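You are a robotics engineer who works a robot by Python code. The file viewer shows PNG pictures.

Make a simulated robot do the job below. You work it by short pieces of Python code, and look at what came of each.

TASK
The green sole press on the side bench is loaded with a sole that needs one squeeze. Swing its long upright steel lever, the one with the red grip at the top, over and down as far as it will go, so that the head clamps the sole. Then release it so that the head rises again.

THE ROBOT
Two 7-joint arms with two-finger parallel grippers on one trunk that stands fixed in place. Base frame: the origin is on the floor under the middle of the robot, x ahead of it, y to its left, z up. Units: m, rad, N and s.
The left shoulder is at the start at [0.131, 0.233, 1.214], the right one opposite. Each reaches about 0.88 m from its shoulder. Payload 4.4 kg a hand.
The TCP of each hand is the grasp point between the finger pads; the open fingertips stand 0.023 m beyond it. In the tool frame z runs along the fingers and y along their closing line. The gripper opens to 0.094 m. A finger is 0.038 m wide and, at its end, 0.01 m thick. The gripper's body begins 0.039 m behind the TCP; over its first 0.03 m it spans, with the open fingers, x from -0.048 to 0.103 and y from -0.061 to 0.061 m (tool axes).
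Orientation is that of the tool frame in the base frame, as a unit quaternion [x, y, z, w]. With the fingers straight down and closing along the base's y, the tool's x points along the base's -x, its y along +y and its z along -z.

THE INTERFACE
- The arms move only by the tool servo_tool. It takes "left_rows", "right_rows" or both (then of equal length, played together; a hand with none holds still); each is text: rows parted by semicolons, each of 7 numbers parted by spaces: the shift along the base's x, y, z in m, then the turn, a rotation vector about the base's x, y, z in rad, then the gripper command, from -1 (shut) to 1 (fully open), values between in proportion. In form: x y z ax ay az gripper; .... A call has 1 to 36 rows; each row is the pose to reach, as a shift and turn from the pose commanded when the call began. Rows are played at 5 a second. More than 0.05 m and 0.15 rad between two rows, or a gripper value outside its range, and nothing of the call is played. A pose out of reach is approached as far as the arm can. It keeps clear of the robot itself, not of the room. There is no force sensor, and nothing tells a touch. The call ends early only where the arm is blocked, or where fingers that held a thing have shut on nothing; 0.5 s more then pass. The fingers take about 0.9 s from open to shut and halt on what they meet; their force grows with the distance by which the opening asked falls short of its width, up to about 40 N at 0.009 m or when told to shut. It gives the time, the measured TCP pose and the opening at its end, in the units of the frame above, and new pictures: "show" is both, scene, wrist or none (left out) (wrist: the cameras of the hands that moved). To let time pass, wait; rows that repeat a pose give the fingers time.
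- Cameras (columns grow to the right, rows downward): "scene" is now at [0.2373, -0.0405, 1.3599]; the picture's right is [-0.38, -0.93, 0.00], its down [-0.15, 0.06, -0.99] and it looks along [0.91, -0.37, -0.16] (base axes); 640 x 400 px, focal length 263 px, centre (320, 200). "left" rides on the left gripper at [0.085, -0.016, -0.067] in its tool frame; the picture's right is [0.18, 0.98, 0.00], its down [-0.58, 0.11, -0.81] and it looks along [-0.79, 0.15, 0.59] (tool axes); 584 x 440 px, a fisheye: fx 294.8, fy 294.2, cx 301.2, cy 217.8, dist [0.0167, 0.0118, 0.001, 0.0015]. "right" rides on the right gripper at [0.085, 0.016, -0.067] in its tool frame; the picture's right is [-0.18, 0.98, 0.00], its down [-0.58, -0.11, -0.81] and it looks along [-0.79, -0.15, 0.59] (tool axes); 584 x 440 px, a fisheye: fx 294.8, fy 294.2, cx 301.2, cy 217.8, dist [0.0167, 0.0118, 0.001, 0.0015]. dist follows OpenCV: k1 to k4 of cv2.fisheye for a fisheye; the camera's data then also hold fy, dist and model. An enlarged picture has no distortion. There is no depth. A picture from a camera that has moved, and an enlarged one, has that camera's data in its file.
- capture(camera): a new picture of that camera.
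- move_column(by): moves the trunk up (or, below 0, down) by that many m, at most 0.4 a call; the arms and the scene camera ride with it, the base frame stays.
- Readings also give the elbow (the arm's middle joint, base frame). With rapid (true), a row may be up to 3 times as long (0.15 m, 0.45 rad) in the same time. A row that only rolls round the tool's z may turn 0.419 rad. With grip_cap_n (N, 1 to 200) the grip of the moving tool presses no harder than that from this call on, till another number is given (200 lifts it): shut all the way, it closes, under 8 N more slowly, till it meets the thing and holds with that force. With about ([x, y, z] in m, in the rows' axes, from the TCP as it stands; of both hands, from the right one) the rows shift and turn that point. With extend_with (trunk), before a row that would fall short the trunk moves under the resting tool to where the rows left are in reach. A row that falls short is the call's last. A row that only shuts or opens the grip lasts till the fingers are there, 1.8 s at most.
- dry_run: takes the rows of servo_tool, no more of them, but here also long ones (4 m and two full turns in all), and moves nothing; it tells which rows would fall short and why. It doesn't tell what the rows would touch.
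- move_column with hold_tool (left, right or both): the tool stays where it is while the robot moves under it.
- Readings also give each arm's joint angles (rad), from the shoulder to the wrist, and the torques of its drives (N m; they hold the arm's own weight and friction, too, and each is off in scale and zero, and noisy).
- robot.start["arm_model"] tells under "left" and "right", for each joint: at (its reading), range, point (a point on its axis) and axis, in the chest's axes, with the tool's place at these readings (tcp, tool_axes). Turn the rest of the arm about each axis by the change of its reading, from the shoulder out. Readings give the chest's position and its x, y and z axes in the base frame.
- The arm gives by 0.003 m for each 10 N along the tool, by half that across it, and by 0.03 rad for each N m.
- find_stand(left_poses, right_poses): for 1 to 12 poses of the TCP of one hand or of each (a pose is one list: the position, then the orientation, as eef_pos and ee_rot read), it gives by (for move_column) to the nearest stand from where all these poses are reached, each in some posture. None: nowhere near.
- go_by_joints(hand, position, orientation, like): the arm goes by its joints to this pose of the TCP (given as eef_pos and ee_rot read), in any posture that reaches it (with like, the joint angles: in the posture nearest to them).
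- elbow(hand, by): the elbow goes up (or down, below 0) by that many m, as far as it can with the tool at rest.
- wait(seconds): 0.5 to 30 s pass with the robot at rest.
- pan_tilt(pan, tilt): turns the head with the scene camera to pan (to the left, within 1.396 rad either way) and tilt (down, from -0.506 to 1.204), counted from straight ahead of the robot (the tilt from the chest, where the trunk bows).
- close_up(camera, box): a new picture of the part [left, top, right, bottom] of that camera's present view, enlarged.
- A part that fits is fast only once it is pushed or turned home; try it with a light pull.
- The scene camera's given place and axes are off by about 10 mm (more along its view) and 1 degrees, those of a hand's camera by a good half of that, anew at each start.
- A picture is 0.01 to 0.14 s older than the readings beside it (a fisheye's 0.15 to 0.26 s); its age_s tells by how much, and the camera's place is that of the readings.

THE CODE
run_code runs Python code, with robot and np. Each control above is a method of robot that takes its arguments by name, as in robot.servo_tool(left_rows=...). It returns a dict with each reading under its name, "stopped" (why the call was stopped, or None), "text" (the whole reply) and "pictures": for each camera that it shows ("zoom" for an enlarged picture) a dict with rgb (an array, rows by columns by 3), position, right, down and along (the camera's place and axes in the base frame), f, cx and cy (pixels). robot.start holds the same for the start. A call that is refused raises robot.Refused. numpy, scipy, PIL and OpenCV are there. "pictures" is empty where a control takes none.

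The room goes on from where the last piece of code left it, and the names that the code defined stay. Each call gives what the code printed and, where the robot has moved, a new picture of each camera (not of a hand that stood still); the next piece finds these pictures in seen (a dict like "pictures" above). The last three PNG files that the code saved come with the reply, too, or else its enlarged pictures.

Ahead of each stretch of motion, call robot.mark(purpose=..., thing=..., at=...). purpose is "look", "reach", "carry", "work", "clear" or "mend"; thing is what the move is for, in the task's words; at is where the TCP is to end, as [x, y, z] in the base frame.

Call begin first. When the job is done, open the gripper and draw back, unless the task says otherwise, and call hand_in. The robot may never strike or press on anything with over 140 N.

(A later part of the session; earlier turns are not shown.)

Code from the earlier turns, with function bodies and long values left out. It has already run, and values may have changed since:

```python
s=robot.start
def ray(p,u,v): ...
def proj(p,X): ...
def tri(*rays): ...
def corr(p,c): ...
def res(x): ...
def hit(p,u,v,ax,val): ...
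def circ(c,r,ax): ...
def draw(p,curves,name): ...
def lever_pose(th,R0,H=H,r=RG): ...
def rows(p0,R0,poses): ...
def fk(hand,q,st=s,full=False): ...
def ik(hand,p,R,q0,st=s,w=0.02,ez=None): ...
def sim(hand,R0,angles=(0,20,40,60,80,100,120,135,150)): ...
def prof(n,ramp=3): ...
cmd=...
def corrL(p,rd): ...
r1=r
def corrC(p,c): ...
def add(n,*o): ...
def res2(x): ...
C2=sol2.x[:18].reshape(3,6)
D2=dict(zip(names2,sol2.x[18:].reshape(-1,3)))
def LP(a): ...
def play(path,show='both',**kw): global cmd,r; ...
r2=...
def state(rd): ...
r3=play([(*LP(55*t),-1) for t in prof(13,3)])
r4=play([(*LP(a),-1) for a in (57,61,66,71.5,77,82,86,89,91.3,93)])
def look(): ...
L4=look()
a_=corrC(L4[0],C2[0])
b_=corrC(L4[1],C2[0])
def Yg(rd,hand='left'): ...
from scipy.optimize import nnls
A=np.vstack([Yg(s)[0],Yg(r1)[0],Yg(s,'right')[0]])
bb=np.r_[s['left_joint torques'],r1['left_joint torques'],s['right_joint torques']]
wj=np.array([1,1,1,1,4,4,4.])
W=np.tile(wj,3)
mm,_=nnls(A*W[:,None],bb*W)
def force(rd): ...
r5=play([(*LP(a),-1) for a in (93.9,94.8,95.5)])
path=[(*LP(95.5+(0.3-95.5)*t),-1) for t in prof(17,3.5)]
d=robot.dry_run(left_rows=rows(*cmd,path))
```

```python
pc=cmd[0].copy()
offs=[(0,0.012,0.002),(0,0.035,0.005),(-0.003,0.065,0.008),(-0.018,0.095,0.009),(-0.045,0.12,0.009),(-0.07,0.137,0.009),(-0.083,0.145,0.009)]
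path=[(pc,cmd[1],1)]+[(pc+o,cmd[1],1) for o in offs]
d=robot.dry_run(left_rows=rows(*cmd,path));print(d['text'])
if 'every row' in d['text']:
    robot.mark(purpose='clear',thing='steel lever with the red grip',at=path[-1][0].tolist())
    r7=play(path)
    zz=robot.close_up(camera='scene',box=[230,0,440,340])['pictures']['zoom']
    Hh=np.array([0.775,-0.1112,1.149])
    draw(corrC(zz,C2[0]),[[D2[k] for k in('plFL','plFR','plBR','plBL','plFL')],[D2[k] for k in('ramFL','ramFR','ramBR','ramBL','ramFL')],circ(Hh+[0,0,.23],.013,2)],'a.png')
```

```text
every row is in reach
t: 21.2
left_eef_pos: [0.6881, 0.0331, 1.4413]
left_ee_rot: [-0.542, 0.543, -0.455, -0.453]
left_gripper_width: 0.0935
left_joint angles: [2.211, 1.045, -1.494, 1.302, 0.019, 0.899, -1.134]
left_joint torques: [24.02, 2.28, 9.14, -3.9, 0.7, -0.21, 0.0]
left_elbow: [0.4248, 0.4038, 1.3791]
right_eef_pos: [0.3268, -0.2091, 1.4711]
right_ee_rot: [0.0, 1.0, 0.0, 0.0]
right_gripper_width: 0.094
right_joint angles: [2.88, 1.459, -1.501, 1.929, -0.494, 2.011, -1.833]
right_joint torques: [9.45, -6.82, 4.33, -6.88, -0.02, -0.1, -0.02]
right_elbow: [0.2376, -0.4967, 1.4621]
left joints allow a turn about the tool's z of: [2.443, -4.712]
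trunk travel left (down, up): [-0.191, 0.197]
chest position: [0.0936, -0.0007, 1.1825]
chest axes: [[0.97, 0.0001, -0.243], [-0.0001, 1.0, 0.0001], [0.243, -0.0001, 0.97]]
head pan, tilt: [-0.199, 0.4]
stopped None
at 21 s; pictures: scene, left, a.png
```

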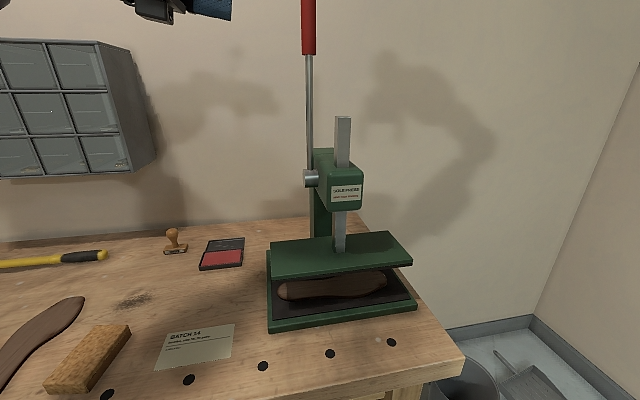

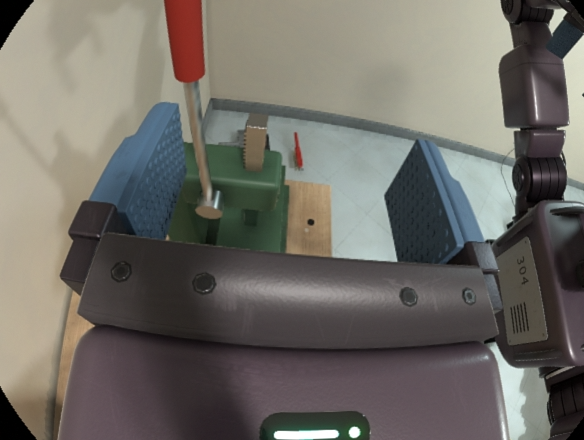

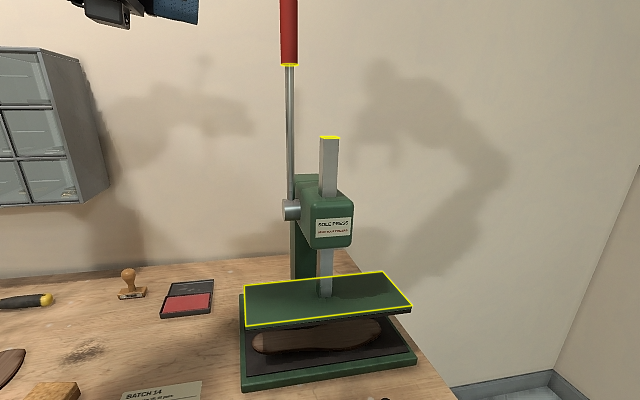

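Request:
hand_in()

```text
Handed in.
```

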